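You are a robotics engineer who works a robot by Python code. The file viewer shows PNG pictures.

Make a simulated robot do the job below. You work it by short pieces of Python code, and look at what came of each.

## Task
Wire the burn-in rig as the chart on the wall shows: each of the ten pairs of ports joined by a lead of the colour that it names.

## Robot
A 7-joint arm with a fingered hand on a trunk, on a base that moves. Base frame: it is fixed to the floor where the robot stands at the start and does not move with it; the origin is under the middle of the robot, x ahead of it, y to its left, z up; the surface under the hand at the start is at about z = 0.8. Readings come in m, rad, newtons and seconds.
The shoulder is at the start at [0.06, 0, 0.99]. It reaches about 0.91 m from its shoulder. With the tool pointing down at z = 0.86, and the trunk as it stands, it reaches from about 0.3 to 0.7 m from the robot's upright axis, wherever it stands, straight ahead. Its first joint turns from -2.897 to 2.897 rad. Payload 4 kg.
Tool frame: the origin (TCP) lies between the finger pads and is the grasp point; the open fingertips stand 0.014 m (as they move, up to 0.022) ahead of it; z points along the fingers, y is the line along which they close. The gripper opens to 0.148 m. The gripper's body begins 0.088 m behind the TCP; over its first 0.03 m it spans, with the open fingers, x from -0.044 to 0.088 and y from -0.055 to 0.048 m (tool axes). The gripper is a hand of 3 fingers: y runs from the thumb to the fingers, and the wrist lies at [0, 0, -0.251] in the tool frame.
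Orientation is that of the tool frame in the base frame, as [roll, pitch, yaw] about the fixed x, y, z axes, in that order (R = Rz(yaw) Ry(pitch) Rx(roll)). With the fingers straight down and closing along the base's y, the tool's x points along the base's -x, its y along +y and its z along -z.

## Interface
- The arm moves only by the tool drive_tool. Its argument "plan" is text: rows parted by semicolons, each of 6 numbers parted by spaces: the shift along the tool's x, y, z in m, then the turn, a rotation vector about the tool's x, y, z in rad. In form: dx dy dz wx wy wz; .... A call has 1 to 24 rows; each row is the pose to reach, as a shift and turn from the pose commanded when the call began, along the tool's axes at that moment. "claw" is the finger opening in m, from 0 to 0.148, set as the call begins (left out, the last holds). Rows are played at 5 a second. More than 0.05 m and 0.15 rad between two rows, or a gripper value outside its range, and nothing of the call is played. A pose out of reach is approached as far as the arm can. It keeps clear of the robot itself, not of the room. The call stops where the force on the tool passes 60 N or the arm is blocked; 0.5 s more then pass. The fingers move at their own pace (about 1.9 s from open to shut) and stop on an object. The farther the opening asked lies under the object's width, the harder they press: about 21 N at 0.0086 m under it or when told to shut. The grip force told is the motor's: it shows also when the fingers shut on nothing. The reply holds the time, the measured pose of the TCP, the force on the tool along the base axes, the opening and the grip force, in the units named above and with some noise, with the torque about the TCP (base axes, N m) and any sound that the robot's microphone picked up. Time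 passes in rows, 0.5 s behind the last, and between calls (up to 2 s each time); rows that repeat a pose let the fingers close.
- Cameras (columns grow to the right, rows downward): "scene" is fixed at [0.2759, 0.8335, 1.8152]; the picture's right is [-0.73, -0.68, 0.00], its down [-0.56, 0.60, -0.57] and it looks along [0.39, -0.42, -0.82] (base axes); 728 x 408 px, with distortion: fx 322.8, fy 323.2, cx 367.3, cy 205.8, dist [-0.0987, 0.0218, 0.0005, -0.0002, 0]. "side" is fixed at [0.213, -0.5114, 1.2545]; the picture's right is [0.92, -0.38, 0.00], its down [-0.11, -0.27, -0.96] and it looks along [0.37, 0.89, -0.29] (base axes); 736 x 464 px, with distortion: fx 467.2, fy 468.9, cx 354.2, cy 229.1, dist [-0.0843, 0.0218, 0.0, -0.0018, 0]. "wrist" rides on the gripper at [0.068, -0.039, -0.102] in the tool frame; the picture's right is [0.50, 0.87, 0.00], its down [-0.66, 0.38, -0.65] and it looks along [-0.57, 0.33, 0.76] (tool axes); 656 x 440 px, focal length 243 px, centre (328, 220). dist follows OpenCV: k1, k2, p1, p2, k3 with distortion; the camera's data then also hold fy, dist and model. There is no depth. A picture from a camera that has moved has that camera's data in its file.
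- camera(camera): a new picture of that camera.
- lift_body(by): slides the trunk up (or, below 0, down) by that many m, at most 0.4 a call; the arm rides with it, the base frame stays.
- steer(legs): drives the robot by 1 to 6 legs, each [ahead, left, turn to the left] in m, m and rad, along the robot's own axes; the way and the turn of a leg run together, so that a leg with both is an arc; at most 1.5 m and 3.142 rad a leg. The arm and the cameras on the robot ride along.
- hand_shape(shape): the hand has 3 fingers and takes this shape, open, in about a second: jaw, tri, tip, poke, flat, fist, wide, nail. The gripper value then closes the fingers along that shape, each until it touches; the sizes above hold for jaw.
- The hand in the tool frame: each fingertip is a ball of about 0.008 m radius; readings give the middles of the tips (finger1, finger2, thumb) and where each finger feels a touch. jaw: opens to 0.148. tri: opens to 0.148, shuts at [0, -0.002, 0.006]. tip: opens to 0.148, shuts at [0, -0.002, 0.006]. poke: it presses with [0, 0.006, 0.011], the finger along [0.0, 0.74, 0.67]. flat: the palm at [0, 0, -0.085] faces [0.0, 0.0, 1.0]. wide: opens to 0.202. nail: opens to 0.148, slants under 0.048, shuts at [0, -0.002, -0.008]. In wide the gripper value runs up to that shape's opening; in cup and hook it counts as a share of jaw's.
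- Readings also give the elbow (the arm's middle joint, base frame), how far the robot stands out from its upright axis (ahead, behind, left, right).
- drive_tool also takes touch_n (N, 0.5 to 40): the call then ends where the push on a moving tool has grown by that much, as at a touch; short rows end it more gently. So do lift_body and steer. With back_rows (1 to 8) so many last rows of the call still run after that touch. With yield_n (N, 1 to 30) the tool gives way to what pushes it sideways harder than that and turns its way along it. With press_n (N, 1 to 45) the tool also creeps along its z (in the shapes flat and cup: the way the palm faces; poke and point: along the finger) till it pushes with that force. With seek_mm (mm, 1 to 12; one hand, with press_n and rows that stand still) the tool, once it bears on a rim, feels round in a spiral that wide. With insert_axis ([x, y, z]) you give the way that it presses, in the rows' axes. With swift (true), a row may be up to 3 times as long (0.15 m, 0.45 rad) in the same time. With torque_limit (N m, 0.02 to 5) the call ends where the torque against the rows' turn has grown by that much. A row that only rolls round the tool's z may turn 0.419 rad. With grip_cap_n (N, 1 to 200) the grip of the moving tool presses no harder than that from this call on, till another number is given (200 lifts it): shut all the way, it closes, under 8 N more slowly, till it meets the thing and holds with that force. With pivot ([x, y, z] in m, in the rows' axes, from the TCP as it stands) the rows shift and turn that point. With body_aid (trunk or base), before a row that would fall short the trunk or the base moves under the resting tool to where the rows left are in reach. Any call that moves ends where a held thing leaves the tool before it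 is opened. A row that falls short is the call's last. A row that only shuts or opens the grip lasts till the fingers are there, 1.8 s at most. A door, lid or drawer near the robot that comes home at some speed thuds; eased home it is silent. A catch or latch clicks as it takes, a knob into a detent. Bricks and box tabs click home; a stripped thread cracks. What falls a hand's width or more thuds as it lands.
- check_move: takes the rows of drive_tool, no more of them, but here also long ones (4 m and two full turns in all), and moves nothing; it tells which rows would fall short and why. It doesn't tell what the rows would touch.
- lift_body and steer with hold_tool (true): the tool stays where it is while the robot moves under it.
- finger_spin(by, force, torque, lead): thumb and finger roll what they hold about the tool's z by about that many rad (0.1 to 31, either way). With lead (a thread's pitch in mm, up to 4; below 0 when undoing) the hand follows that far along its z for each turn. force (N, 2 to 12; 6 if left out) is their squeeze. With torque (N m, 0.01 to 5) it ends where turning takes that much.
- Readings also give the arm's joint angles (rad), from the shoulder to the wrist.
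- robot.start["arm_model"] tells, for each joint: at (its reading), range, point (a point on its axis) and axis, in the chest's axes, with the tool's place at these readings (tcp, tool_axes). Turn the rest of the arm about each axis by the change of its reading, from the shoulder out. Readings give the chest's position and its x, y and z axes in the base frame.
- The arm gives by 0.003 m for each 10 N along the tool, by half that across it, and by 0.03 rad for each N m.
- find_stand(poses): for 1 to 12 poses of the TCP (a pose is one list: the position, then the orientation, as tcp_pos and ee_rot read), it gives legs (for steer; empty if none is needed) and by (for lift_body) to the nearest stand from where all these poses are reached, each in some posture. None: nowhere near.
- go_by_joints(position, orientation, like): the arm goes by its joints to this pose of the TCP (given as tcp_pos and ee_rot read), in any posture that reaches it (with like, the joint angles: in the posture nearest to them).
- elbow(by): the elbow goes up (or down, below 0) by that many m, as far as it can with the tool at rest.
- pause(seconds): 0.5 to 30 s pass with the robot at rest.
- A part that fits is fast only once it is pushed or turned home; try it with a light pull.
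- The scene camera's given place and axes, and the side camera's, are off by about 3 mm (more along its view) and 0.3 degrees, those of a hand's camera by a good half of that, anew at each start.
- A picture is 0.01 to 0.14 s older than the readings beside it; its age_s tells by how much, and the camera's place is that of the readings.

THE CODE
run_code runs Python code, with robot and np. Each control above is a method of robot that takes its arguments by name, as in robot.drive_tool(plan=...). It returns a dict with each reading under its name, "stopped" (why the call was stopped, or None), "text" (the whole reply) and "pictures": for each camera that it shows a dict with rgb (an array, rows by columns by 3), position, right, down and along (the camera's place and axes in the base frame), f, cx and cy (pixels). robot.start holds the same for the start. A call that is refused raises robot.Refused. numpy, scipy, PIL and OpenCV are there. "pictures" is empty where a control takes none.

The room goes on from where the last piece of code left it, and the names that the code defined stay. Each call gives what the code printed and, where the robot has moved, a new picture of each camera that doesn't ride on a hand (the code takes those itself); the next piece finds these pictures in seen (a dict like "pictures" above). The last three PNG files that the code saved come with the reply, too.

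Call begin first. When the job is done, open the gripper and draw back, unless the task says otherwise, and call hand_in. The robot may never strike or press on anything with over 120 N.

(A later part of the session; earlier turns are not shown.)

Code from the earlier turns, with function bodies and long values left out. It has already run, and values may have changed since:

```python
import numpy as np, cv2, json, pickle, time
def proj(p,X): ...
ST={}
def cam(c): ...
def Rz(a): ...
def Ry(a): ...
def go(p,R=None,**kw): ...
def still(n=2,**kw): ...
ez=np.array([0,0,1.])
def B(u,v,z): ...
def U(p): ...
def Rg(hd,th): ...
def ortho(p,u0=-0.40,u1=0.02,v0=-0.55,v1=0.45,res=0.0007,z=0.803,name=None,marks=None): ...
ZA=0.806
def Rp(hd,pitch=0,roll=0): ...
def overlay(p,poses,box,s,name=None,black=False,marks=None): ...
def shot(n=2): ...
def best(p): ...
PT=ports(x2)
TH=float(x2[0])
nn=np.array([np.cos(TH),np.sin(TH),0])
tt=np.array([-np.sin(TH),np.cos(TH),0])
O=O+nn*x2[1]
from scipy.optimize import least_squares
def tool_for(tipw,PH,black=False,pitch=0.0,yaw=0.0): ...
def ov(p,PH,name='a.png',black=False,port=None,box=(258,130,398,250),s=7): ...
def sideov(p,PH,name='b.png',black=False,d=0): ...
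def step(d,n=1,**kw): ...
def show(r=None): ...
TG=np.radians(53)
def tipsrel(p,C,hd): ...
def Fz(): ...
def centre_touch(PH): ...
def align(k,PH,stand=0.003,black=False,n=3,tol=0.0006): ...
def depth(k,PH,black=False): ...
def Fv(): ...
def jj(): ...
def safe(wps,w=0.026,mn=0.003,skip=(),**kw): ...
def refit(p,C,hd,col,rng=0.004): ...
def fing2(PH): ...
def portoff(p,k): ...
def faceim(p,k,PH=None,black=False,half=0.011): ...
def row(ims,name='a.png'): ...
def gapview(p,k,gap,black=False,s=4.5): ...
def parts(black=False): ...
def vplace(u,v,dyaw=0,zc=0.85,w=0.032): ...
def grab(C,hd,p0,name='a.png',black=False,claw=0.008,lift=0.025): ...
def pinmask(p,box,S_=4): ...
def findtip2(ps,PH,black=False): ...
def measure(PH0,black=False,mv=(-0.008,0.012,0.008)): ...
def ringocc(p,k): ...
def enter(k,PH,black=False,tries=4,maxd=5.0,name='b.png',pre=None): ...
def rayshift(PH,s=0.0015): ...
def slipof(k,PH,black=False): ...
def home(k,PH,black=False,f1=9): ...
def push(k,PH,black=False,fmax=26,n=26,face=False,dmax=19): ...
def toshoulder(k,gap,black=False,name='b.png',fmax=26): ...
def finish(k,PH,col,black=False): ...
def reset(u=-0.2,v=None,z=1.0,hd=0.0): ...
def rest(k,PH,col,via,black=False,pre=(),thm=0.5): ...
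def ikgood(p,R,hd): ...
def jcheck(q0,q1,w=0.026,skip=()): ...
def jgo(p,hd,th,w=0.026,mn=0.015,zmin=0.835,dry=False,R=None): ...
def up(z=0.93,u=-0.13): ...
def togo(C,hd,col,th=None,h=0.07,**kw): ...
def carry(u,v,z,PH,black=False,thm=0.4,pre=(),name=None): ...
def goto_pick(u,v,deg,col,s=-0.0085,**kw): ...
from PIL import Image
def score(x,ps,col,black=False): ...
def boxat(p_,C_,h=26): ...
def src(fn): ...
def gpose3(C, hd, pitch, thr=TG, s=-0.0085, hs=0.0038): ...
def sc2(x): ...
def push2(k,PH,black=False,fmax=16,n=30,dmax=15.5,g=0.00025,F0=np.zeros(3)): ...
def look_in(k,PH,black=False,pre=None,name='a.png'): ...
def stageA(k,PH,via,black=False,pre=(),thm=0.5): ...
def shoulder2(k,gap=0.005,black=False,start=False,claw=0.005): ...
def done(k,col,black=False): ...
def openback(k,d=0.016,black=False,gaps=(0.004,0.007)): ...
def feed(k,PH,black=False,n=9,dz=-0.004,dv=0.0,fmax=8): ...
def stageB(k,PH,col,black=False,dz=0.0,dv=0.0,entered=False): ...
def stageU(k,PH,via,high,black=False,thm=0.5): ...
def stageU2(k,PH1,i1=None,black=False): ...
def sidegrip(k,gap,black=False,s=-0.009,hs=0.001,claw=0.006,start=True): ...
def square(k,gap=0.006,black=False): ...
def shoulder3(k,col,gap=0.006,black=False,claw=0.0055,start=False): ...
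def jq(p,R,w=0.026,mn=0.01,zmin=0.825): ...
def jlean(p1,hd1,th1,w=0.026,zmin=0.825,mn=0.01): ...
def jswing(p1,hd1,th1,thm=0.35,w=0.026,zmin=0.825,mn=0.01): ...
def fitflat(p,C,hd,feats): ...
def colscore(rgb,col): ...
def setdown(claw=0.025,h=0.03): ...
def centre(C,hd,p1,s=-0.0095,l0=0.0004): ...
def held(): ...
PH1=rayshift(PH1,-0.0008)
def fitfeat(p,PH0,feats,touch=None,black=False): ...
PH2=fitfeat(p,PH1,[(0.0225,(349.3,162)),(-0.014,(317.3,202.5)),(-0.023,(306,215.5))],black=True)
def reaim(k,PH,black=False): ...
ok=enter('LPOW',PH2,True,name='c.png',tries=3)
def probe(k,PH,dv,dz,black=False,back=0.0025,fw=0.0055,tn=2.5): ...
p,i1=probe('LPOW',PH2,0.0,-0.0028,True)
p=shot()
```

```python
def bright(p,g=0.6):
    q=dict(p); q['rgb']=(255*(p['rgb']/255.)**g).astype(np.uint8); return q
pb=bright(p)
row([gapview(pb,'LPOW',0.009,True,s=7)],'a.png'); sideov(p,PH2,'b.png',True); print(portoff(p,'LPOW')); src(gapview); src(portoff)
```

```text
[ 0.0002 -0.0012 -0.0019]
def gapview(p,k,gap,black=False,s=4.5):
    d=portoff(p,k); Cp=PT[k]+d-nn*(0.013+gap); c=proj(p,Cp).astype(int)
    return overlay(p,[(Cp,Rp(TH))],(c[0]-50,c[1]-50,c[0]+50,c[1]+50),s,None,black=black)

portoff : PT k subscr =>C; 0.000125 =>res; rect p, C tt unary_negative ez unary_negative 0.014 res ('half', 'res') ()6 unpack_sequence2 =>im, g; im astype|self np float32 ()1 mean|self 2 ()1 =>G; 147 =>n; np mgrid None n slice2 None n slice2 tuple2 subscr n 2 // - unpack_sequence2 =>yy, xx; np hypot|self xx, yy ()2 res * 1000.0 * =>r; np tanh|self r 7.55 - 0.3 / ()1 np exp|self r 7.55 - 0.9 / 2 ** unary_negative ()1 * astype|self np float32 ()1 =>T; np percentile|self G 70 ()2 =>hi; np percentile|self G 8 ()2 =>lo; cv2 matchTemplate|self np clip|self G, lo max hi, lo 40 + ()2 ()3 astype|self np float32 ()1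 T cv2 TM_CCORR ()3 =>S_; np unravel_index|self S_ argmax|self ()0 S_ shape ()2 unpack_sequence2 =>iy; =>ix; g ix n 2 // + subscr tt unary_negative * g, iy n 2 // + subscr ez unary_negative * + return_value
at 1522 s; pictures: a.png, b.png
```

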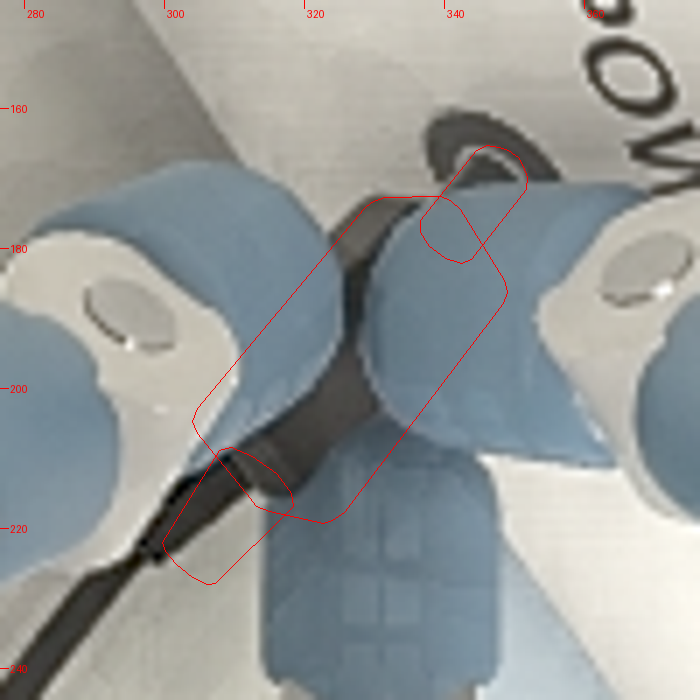

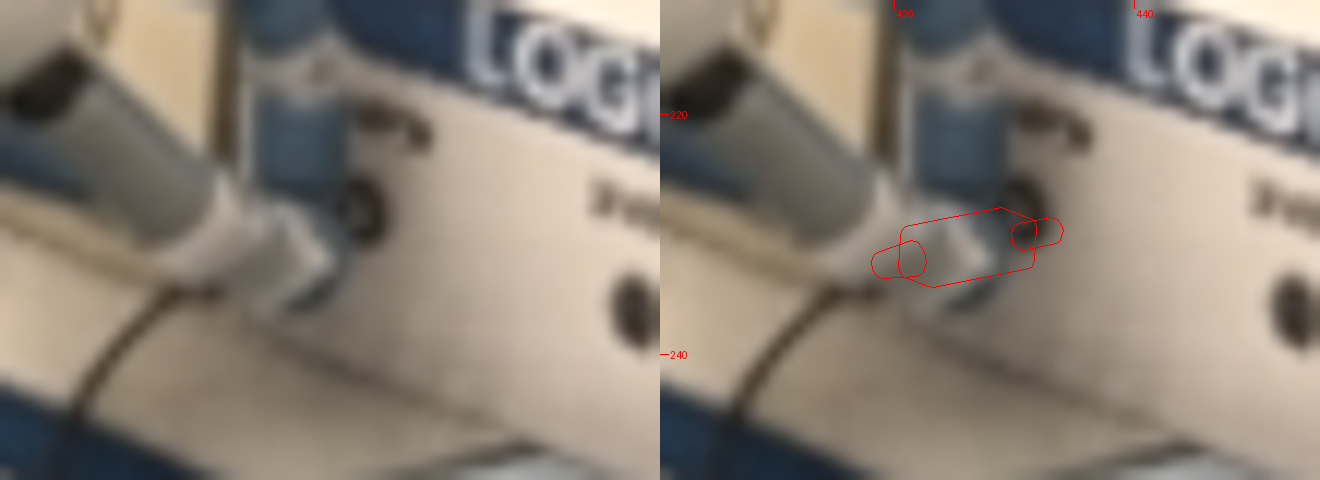

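```python
for i in range(3):
    step(0.001*ez+0.0002*nn,1); print(Fv())
p=shot(); i1=gapview(bright(p),'LPOW',0.009,True,s=6)
for i in range(3):
    r=step(0.001*nn,1); print(Fv(),r.get('heard'))
p=shot(); row([i1,gapview(bright(p),'LPOW',0.007,True,s=6)]); fing2(PH2)
```

```text
[-2.6 -0.1 -0.8]
[-1.1 -0.1 -0.7]
[-0.9 -0.5 -0.3]
[-2.2 -0.  -0.1] None
[-2.5 -0.1 -0.9] None
[-4.  -0.7 -0.6] None
w 0.0037 grip 0.1 F [-3.1 -0.3  0. ] tips [[-5.7, 0.5, 16.6], [-13.2, -11.6, 4.2], [-13.3, 11.2, 3.8]] touch [None, [-12.9, -5.9, 4.2], [-13.2, 5.7, 5.1]]
at 1526 s; pictures: scene, side, a.png
```

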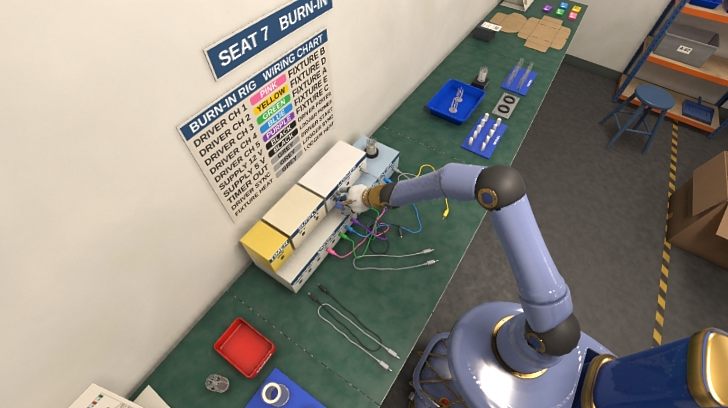

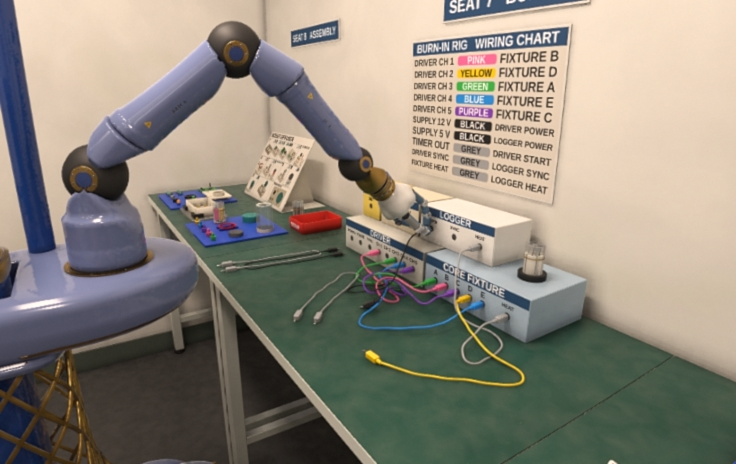

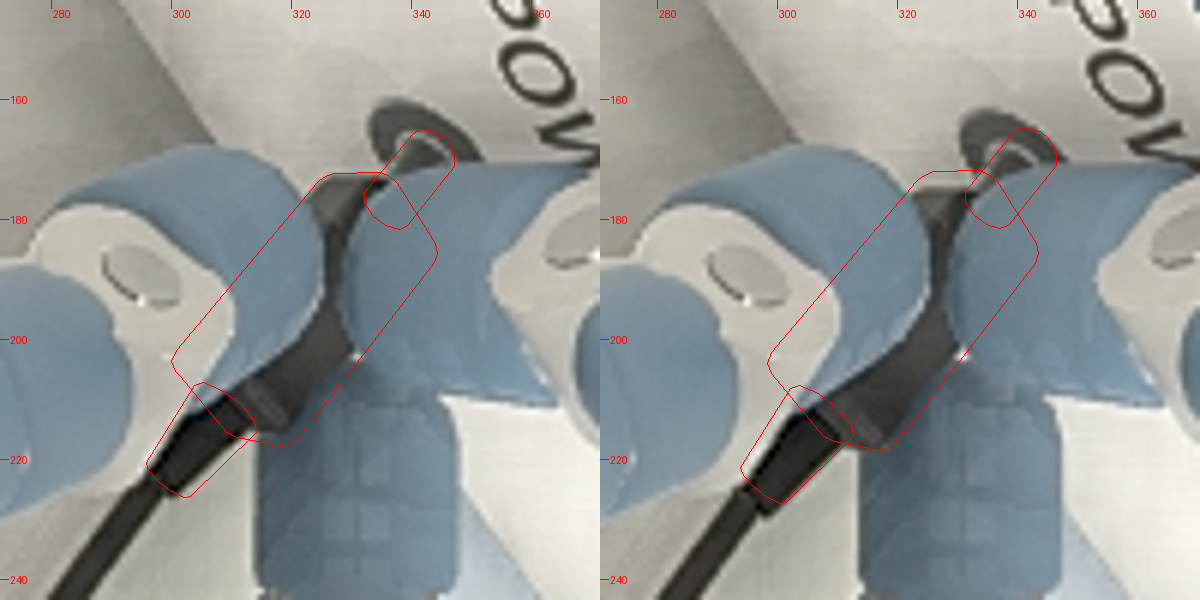

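```python
T=[];D_=[];Tc=[]
for i in range(4):
    p=shot(); r=ST['r']; d=portoff(p,'LPOW'); D_.append(U(O+d))
    T.append(tipsrel(p,PT['LPOW'],TH))
    Tc.append([U(O+p['tp']+p['tR']@np.array(t)-PT['LPOW']) for t in r['touch'][1:] if t is not None])
print(np.mean(T,0).round(1),np.mean(D_,0)*1e3); print((np.mean([t for t in Tc if len(t)==2],0)*1e3).round(1)); show()
print(r['text'])
```

```text
[[-18.   -0.4  16.9]
 [-25.4 -12.6   4.5]
 [-25.6  10.2   4. ]] [0.     0.6563 0.4375]
[[-25.8  -7.1   3.3]
 [-25.    5.6   4.3]]
t 1527.8 uvz [0.0324 0.0239 0.9393] F [-2.8 -0.3 -0.2] w 0.0037 grip 0.6 stop  {} touch [0, 1, 1]
time: 1527.8
tcp_pos: [0.7788, 0.4197, 0.9393]
ee_rot: [2.617, -0.725, 0.883]
contact_force: [-3.4, -1.3, -0.8]
mean force: [-2.73, -0.74, -0.15]
wrist_torque: [-0.02, 0.02, 0.0]
width: 0.0037
finger_force: 0.6
shape: jaw
fingertips: [[0.0075, 0.0047, 0.0047], [-0.0109, 0.0082, 0.007], [0.0, -0.0118, 0.0072]]
touch: [-, [-0.0093, 0.0035, 0.0071], [-0.0018, -0.0076, 0.0066]]
joint angles: [0.445, 0.787, 0.276, 1.67, -0.466, -0.141, 1.203]
elbow: [0.351, 0.367, 1.3201]
joints allow a turn about the tool's z of: [4.538, -6.283]
trunk travel left (down, up): [-0.542, 0.048]
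robot x, y, heading: [0.0364, 0.4228, 0.16]
stands out: [0.754, 0.333, 0.34, 0.299]
chest position: [0.0359, 0.4233, 1.1078]
chest axes: [[0.988, 0.1546, 0.0001], [-0.1546, 0.988, 0.0], [-0.0001, -0.0001, 1.0]]
at 1528 s; pictures: scene, side
```

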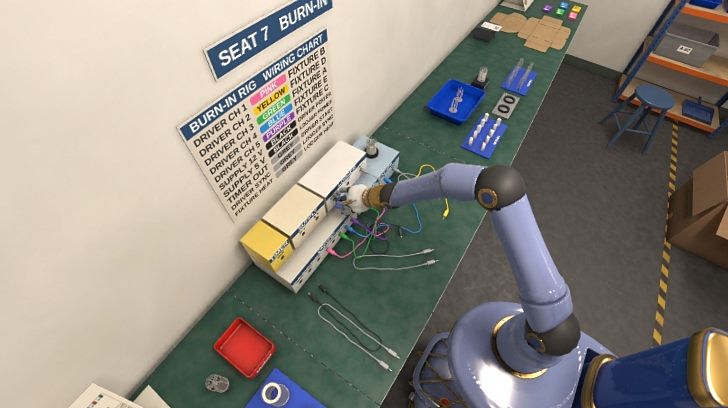

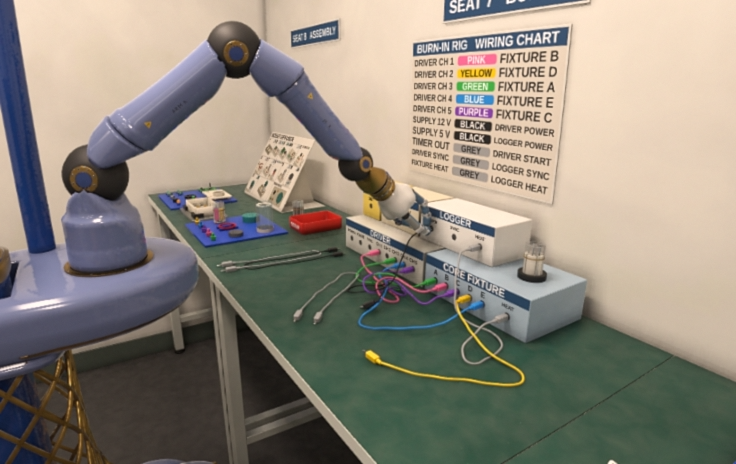

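```python
step(0.0012*tt,1)
still(5,claw=0.0,grip_cap_n=5); fing2(PH2); still(3); fing2(PH2)
p=shot(0); row([gapview(bright(p),'LPOW',0.009,True,s=6)])
```

```text
w 0.0049 grip 5.7 F [-2.7 -1.1 -0.5] tips [[-8.6, 0.2, 14.2], [-12.9, -10.8, 5.0], [-13.9, 9.2, 5.5]] touch [None, [-12.1, -6.3, 5.4], [-12.9, 5.1, 6.1]]
w 0.0049 grip 5.2 F [-3.  -1.2 -0.5] tips [[-8.6, 0.2, 14.2], [-12.9, -10.8, 5.0], [-13.9, 9.2, 5.5]] touch [None, [-12.5, -6.0, 5.6], [-12.9, 5.2, 5.9]]
at 1530 s; pictures: scene, side, a.png
```

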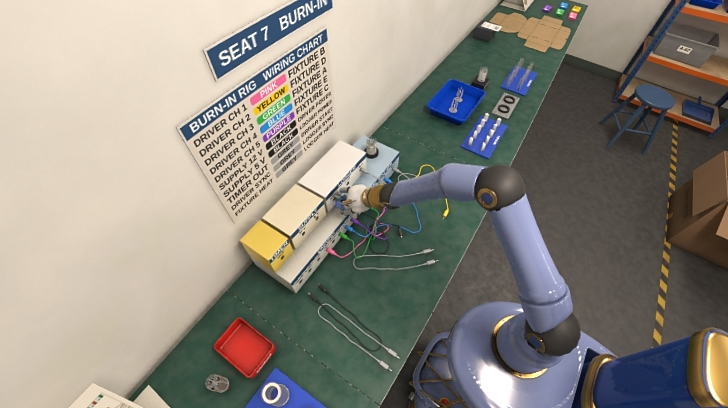

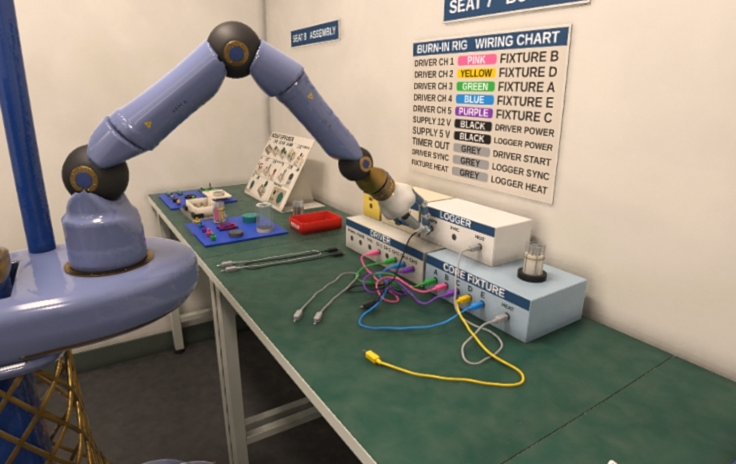

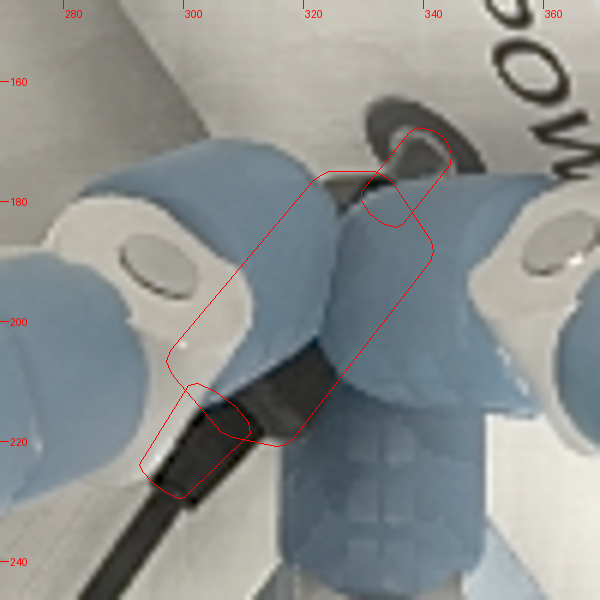

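```python
for i in range(5):
    F=Fv(); r=step(0.001*nn+(F[1]*tt+F[2]*ez)*0.0002,1); print(Fv(),r.get('heard'))
    if -Fv()[0]>9: break
p=shot(); row([gapview(bright(p),'LPOW',g,True,s=6) for g in (0.009,0.006)]); fing2(PH2)
```

```text
[-5.  -1.1  0.3] None
[-6.2 -1.2  0.2] None
[-6.4 -2.2  0.7] None
[-5.3 -1.3  1. ] None
[-6.8 -0.   2.3] None
w 0.0047 grip 5.0 F [-6.8 -1.   1.5] tips [[-12.0, 1.3, 13.4], [-12.4, -10.6, 5.6], [-13.9, 9.2, 5.5]] touch [[-7.5, -3.5, 6.2], [-13.0, -6.4, 5.5], [-13.4, 5.7, 4.8]]
at 1533 s; pictures: scene, side, a.png
```

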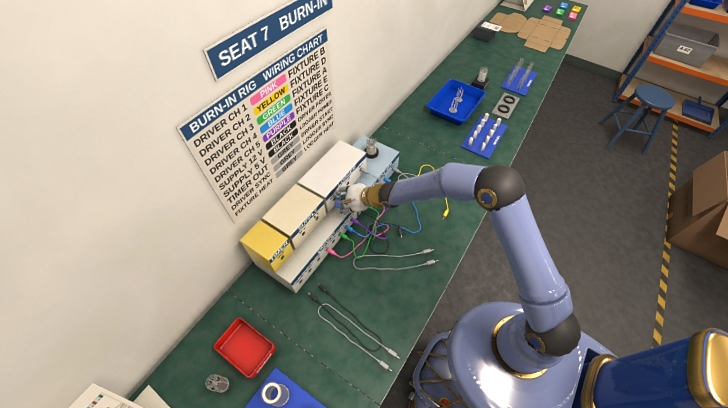

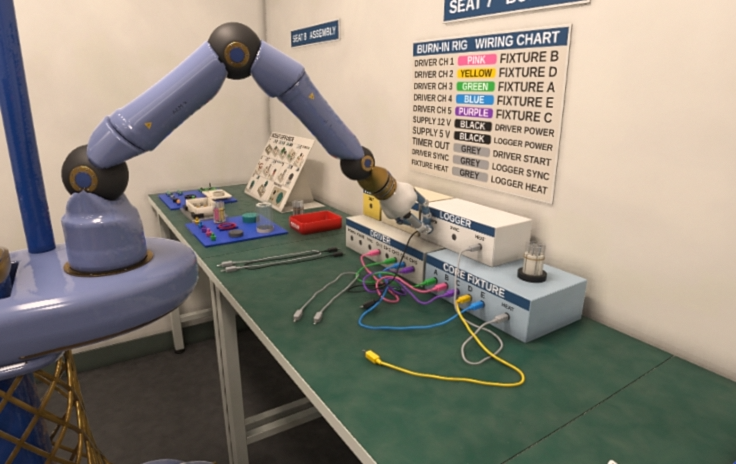

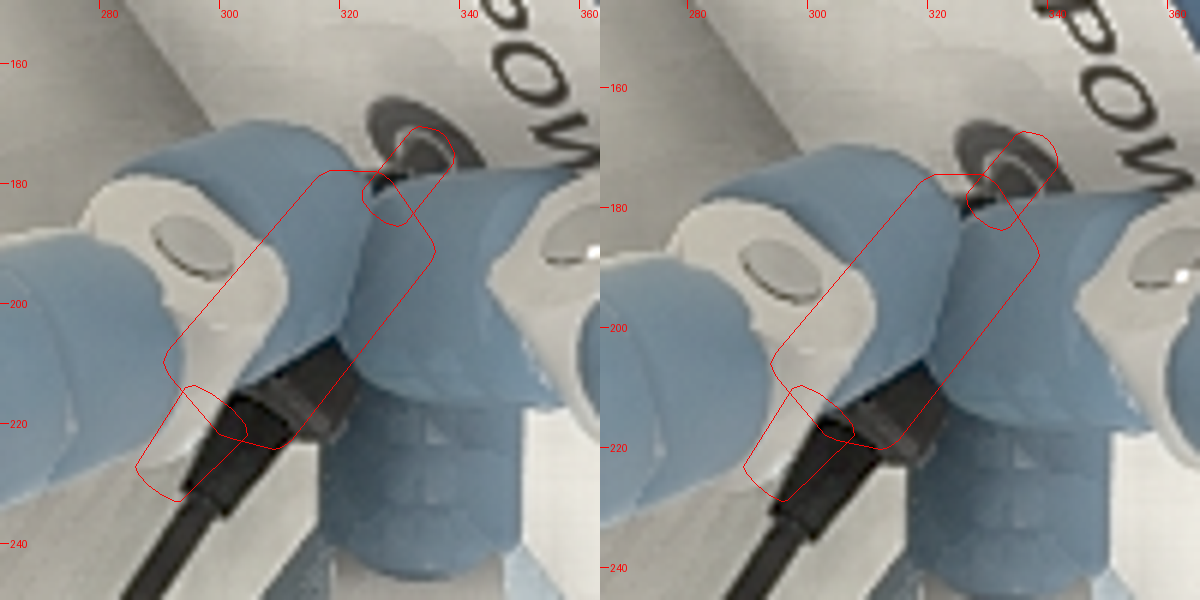

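```python
step(-0.003*nn,2); print(Fv()); step(-0.005*nn,3); still(2); fing2(PH2)
p=shot(0); row([ov(bright(p),PH2,None,True,'LPOW',box=(280,135,375,245),s=7)],'a.png'); sideov(p,PH2,'b.png',True)
faceim(p,'LPOW').resize((732,732)).save('c.png')
```

```text
[-2.3 -0.   1.3]
w 0.0038 grip 2.7 F [-0.5 -0.4  0. ] tips [[-8.4, 0.1, 13.6], [-12.4, -10.5, 5.3], [-12.7, 10.8, 4.5]] touch [None, [-12.0, -5.8, 4.3], [-14.2, 6.0, 4.9]]
at 1535 s; pictures: scene, side, a.png, b.png, c.png
```

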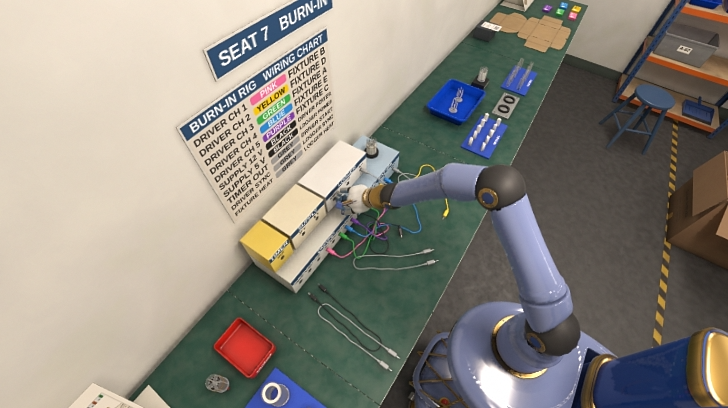

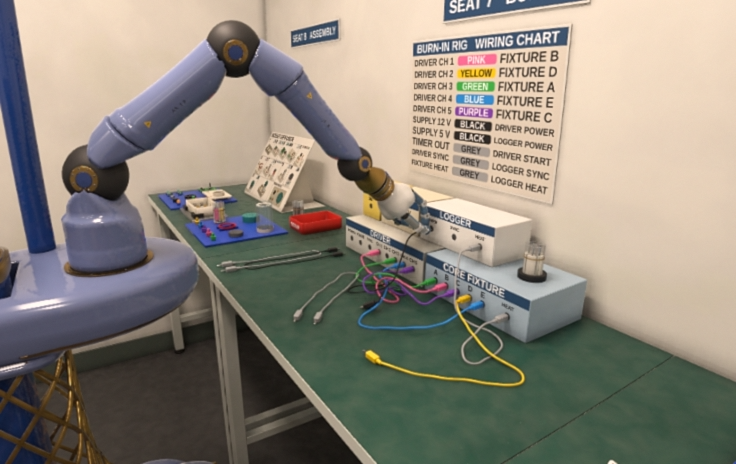

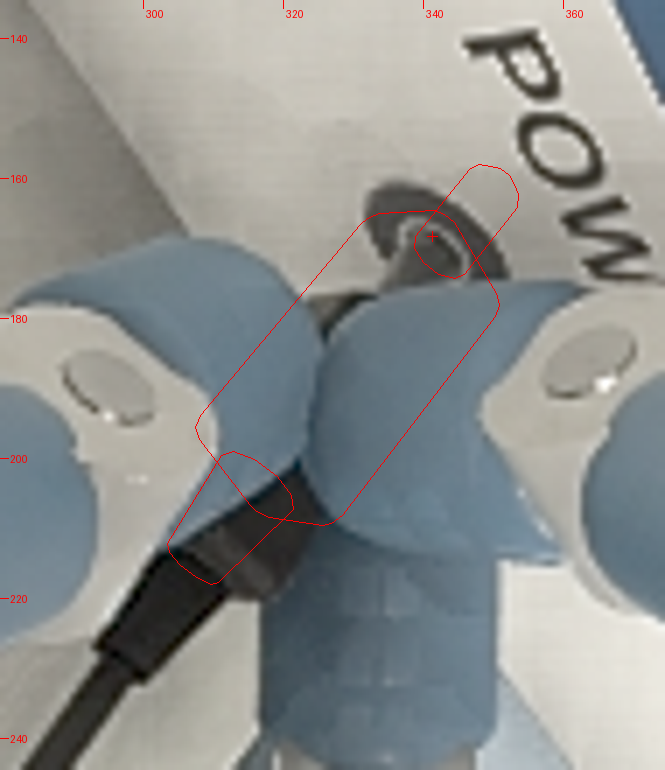

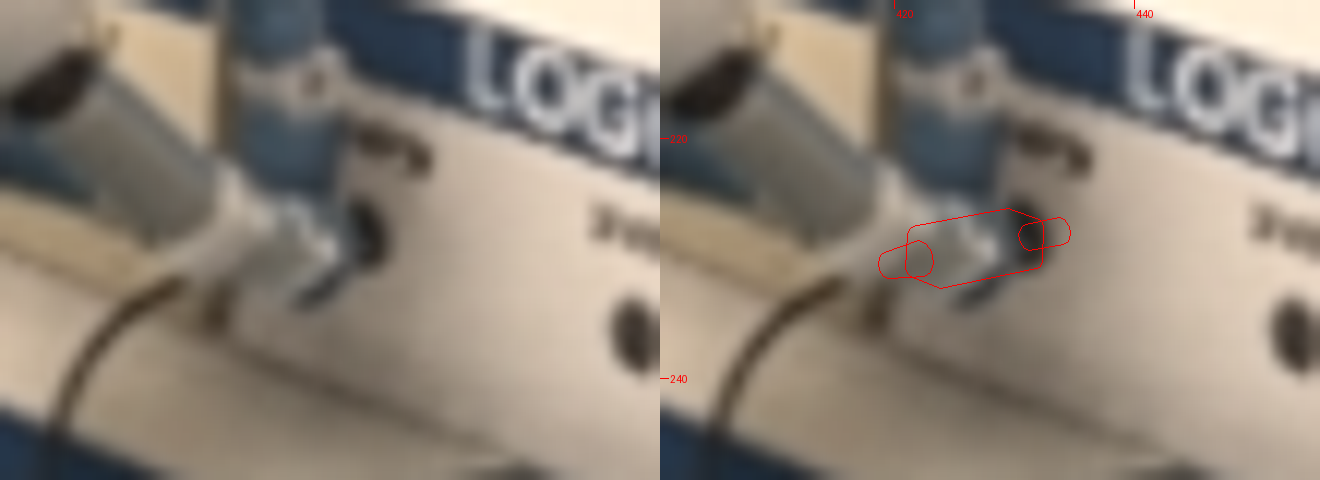

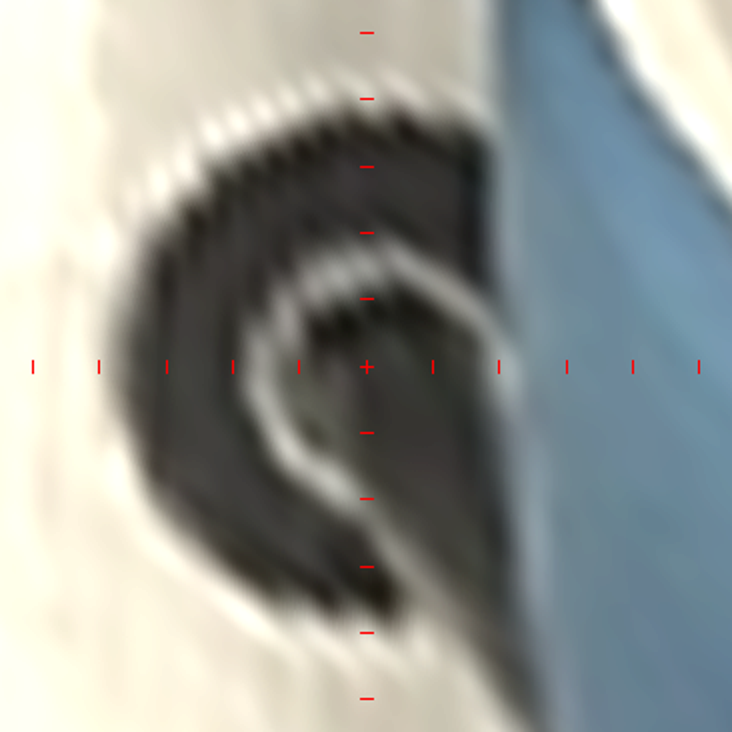

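```python
for i in range(4):
    step(-0.0025*nn,2); print(Fv(),U(ST['p']))
still(2); fing2(PH2)
p=shot(0); row([ov(bright(p),PH2,None,True,'LPOW',box=(280,135,375,245),s=7)],'a.png'); sideov(p,PH2,'b.png',True)
faceim(p,'LPOW').resize((732,732)).save('c.png')
```

```text
[-0.1 -0.1  0.3] [0.0287 0.0239 0.9392]
[-0.5  0.6 -0.1] [0.026  0.0243 0.9383]
[-0.7 -0.3 -0.3] [0.0222 0.0247 0.9401]
[-0.5 -0.1  1. ] [0.0207 0.0252 0.9385]
w 0.0028 grip 3.0 F [-0.3 -0.  -0. ] tips [[-8.4, 0.1, 13.6], [-11.7, -10.1, 5.0], [-12.7, 10.8, 4.5]] touch [None, [-12.6, -6.2, 5.5], [-12.8, 6.2, 3.9]]
at 1539 s; pictures: scene, side, a.png, b.png, c.png
```

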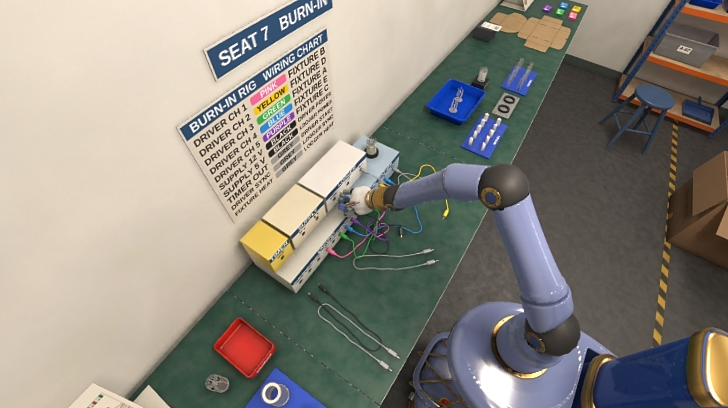

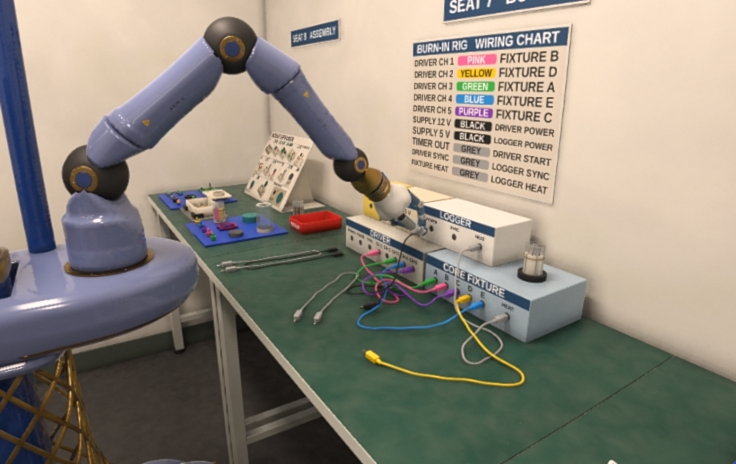

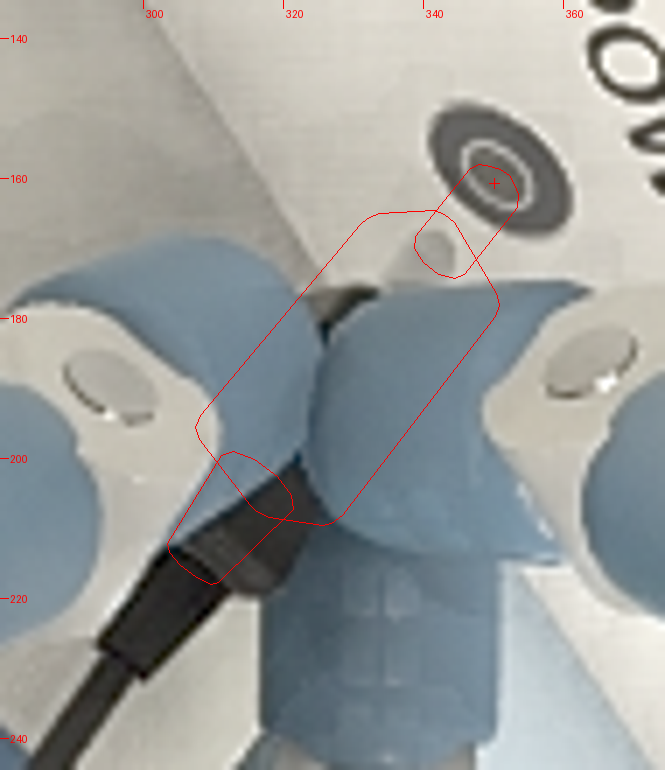

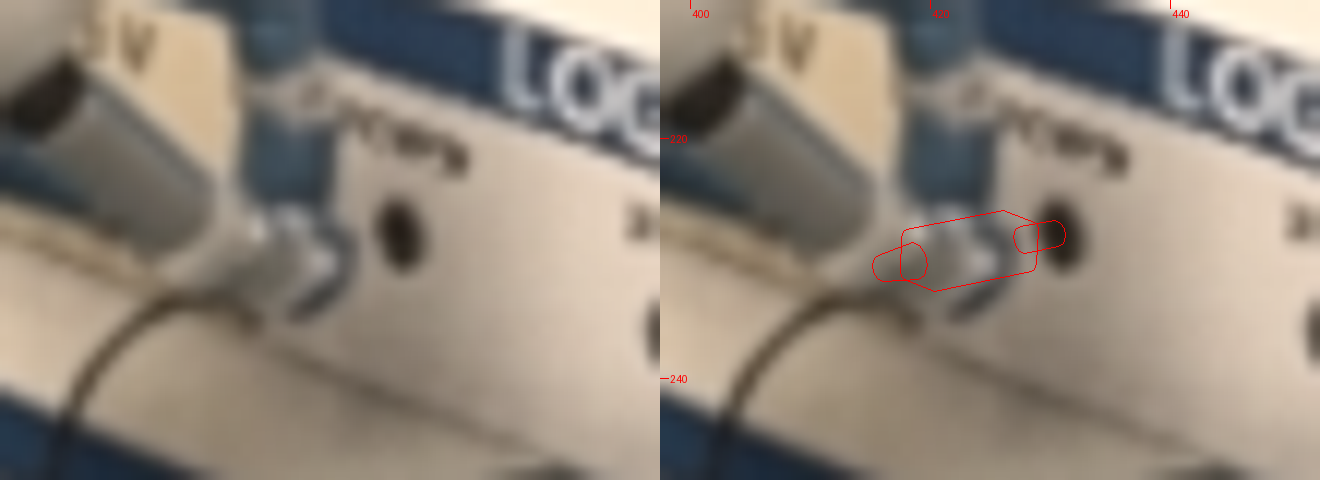

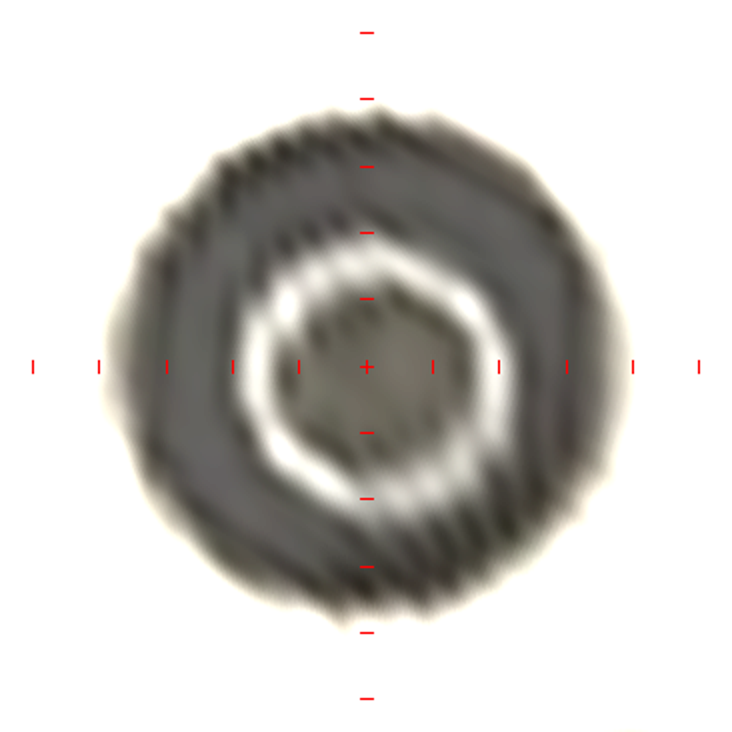

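```python
PH3=fitfeat(p,(PH2[0]-0.009*PH2[1][:,0],PH2[1]),[(0.0225,(341.3,171)),(-0.014,(309,213)),(-0.023,(297.3,228.5))],black=True)
R=Rg(TH,TG)
safe([(B(-0.08,0.0,0.95),R),(B(-0.17,-0.10,0.90),R),(B(-0.165,-0.115,0.86),R)],w=0.014,step=0.015); fing2(PH3); jj()
p=shot(); Image.fromarray(p['rgb']).resize((1312,880)).save('b.png')
ortho(cam('scene'),name='a.png',v0=-0.5,v1=0.42)
```

```text
d [0.1 0.2 0.3] [ 0.6 -1.1] res [ 0.2 -0.2 -1.6  2.2  1.4 -1.9  0.2  0.2  0.   0.1 -0.1] axis yaw,pitch [ 0.6 -1.2] tip [0.0514 0.0248 0.9259]
w 0.0039 grip 3.2 F [ 0.7 -0.2 -0.5] tips [[0.2, -0.1, 13.3], [-4.1, -11.8, 5.5], [-3.8, 10.6, 4.2]] touch [None, [-3.6, -6.7, 4.6], [-3.8, 5.2, 3.5]]
q [0.929, 0.81, 0.199, 2.105, -0.892, -0.663, 1.162] elbow [-0.47 -0.07  1.32]
at 1544 s; pictures: scene, side, b.png, a.png
```

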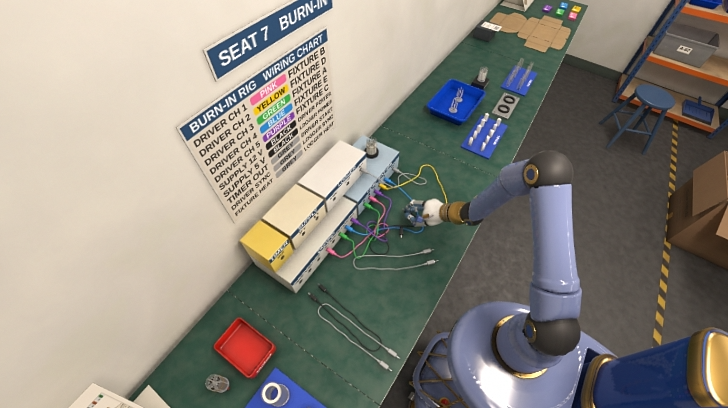

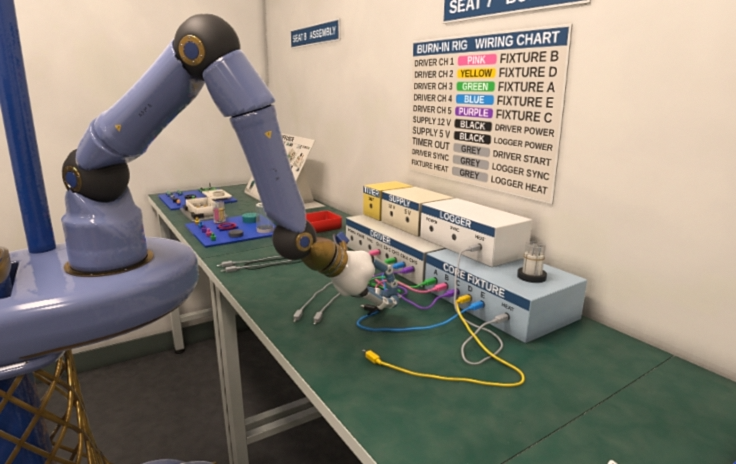

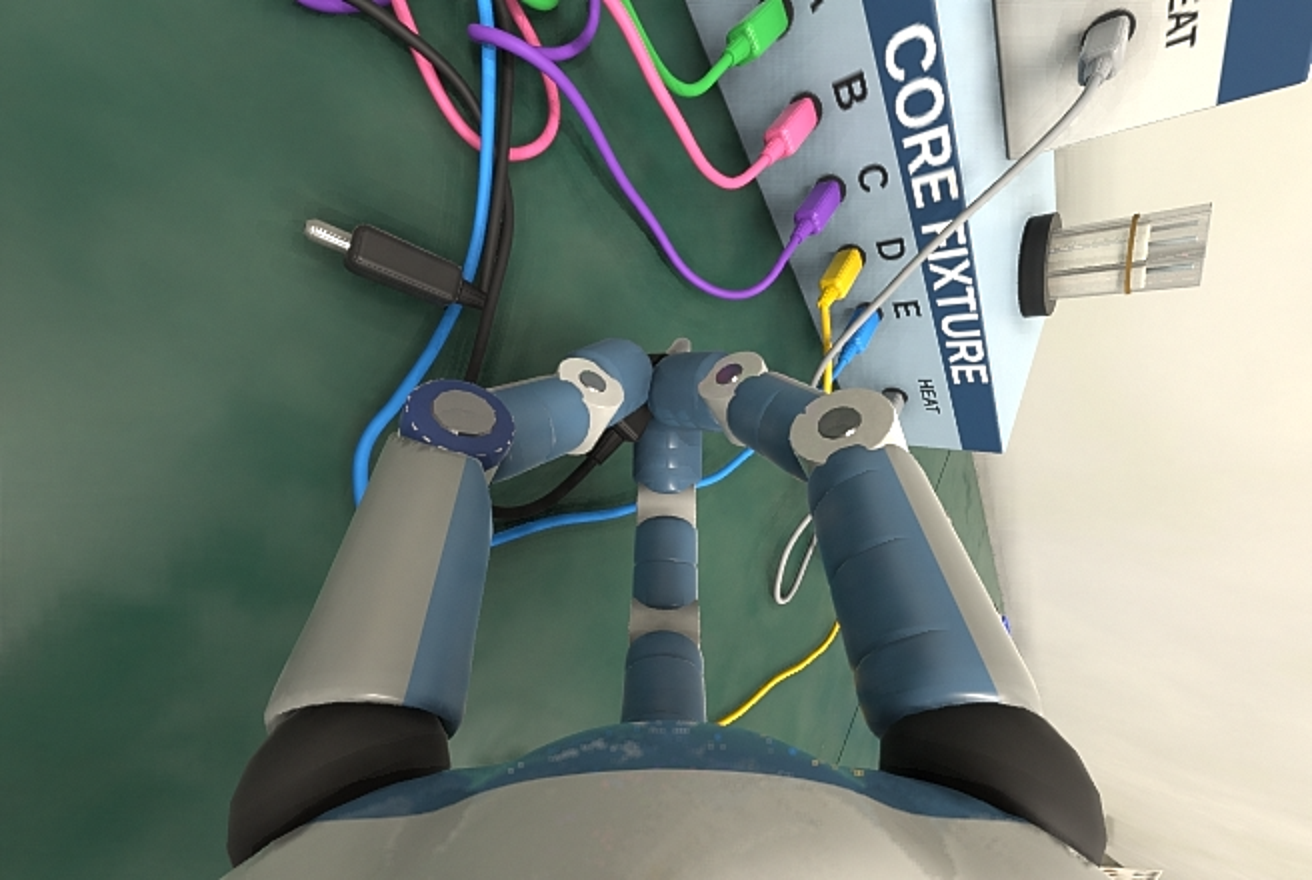

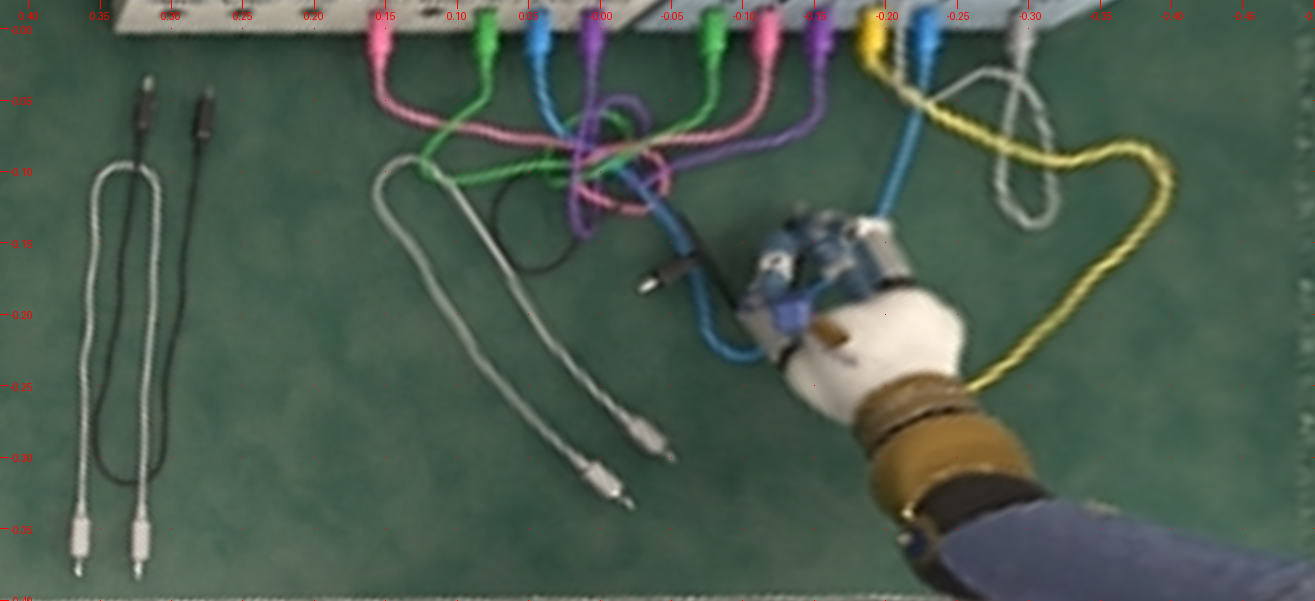

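```python
go(B(-0.145,-0.128,0.845),R,step=0.01,quiet=True)
setdown(claw=0.024)
p1=shot(); p1['tp']=best(p1)
C=p1['tp']+p1['tR']@PH3[0]; C[2]=ZA; hd=TH
C,hd,q_=refit(p1,C,hd,'black',0.003); print(U(C),np.degrees(hd-TH),q_,tipsrel(p1,C,hd).tolist())
overlay(bright(p1),[(C,Rp(hd))],(258,140,378,260),6,'a.png',True)
```

```text
t 1552.8 uvz [-0.1454 -0.1287  0.8192] F [ 0.5 -0.6  3.5] w 0.0238 grip 0.1 stop  {} touch [0, 1, 1]
[-0.1681 -0.1271  0.806 ] -1.7098641701197927 0.8274102996812372 [[40.5, -0.8, 26.3], [22.6, -18.1, 2.8], [21.2, 15.5, 2.9]]
at 1554 s; pictures: scene, side, a.png
```

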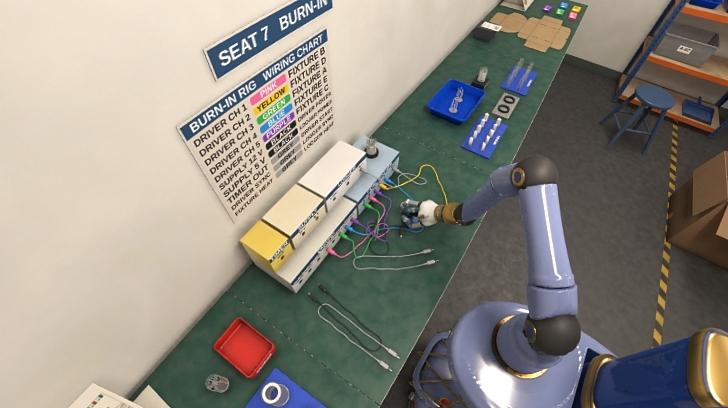

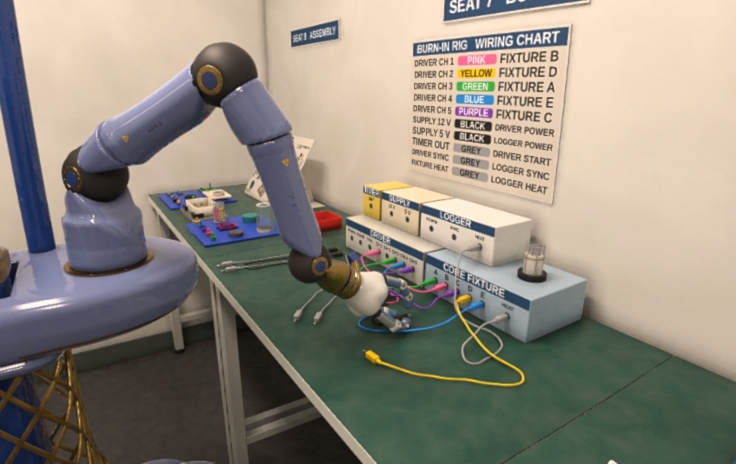

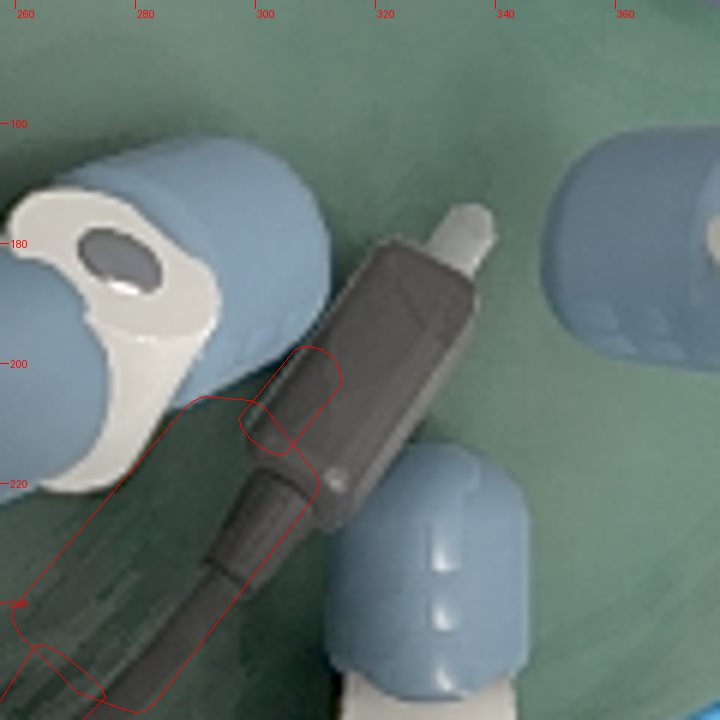

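```python
C=p1['tp']+p1['tR']@PH3[0]; C[2]=0.8067
C,hd=fitflat(p1,C,TH,[(0.0225,(336,177.3)),(-0.014,(305,220.5)),(-0.023,(295.5,235))]); print(U(C),np.degrees(hd-TH),tipsrel(p1,C,hd).tolist())
p2=centre(C,hd,p1,s=-0.0105,l0=0.0)
i1=overlay(bright(p2),[(C,Rp(hd,0,0.7))],(258,130,398,250),5,None,True)
def grab2(C,hd,p0,black=False,cap=12,lift=0.025):
    t0=(ST['p'][2]+p0['tp'][2])/2; PH=(p0['tR'].T@(C-p0['tp']),p0['tR'].T@Rp(hd))
    still(3,claw=0.018,grip_cap_n=cap)
    for i in range(5):
        if Fz()>4: break
        step(-ez*0.001,1); still(2)
    step(-ez*0.0015,3,claw=0.0); still(4); p=shot(); dz=best(p)[2]-t0
    PH=(PH[0]-PH[1][:,2]*dz,PH[1]); fing2(PH); ia=ov(bright(p),PH,None,black,s=5)
    step(ez*lift,5); still(2); PH=centre_touch(PH); fing2(PH); p=shot(0)
    return PH,p,ia,ov(bright(p),PH,None,black,s=5)
PH,p,ia,ib=grab2(C,hd,p2,True)
row([i1,ia],'b.png'); row([ib],'a.png')
```

```text
res [ 0.6 -0.5 -0.5  1.2  0.  -0.7]
[-0.1427 -0.1323  0.8067] 1.2911983598881958 [[15.2, 2.9, 25.6], [-3.5, -13.5, 2.1], [-3.2, 20.1, 2.2]]
shift -7.2 -3.3
[[9.6, 2.2, 26.1], [-9.8, -14.4, 2.0], [-8.5, 20.1, 2.3]]
w 0.0134 grip 11.8 F [0.1 0.7 4.2] tips [[-2.7, 3.3, 13.3], [-7.5, -10.7, 2.4], [-6.9, 11.7, 4.1]] touch [[1.4, -1.9, 5.7], [-6.5, -6.2, 1.2], [-6.9, 6.2, 3.6]]
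pinch at [-6.6  0.9  2.6]
w 0.0108 grip 8.5 F [-0.1  0.   0. ] tips [[-3.8, 2.0, 11.2], [-7.5, -11.6, 2.4], [-6.5, 11.9, 3.0]] touch [[-0.8, -1.2, 5.5], [-6.6, -6.0, 2.2], [-6.1, 5.5, 3.5]]
at 1566 s; pictures: scene, side, b.png, a.png
```

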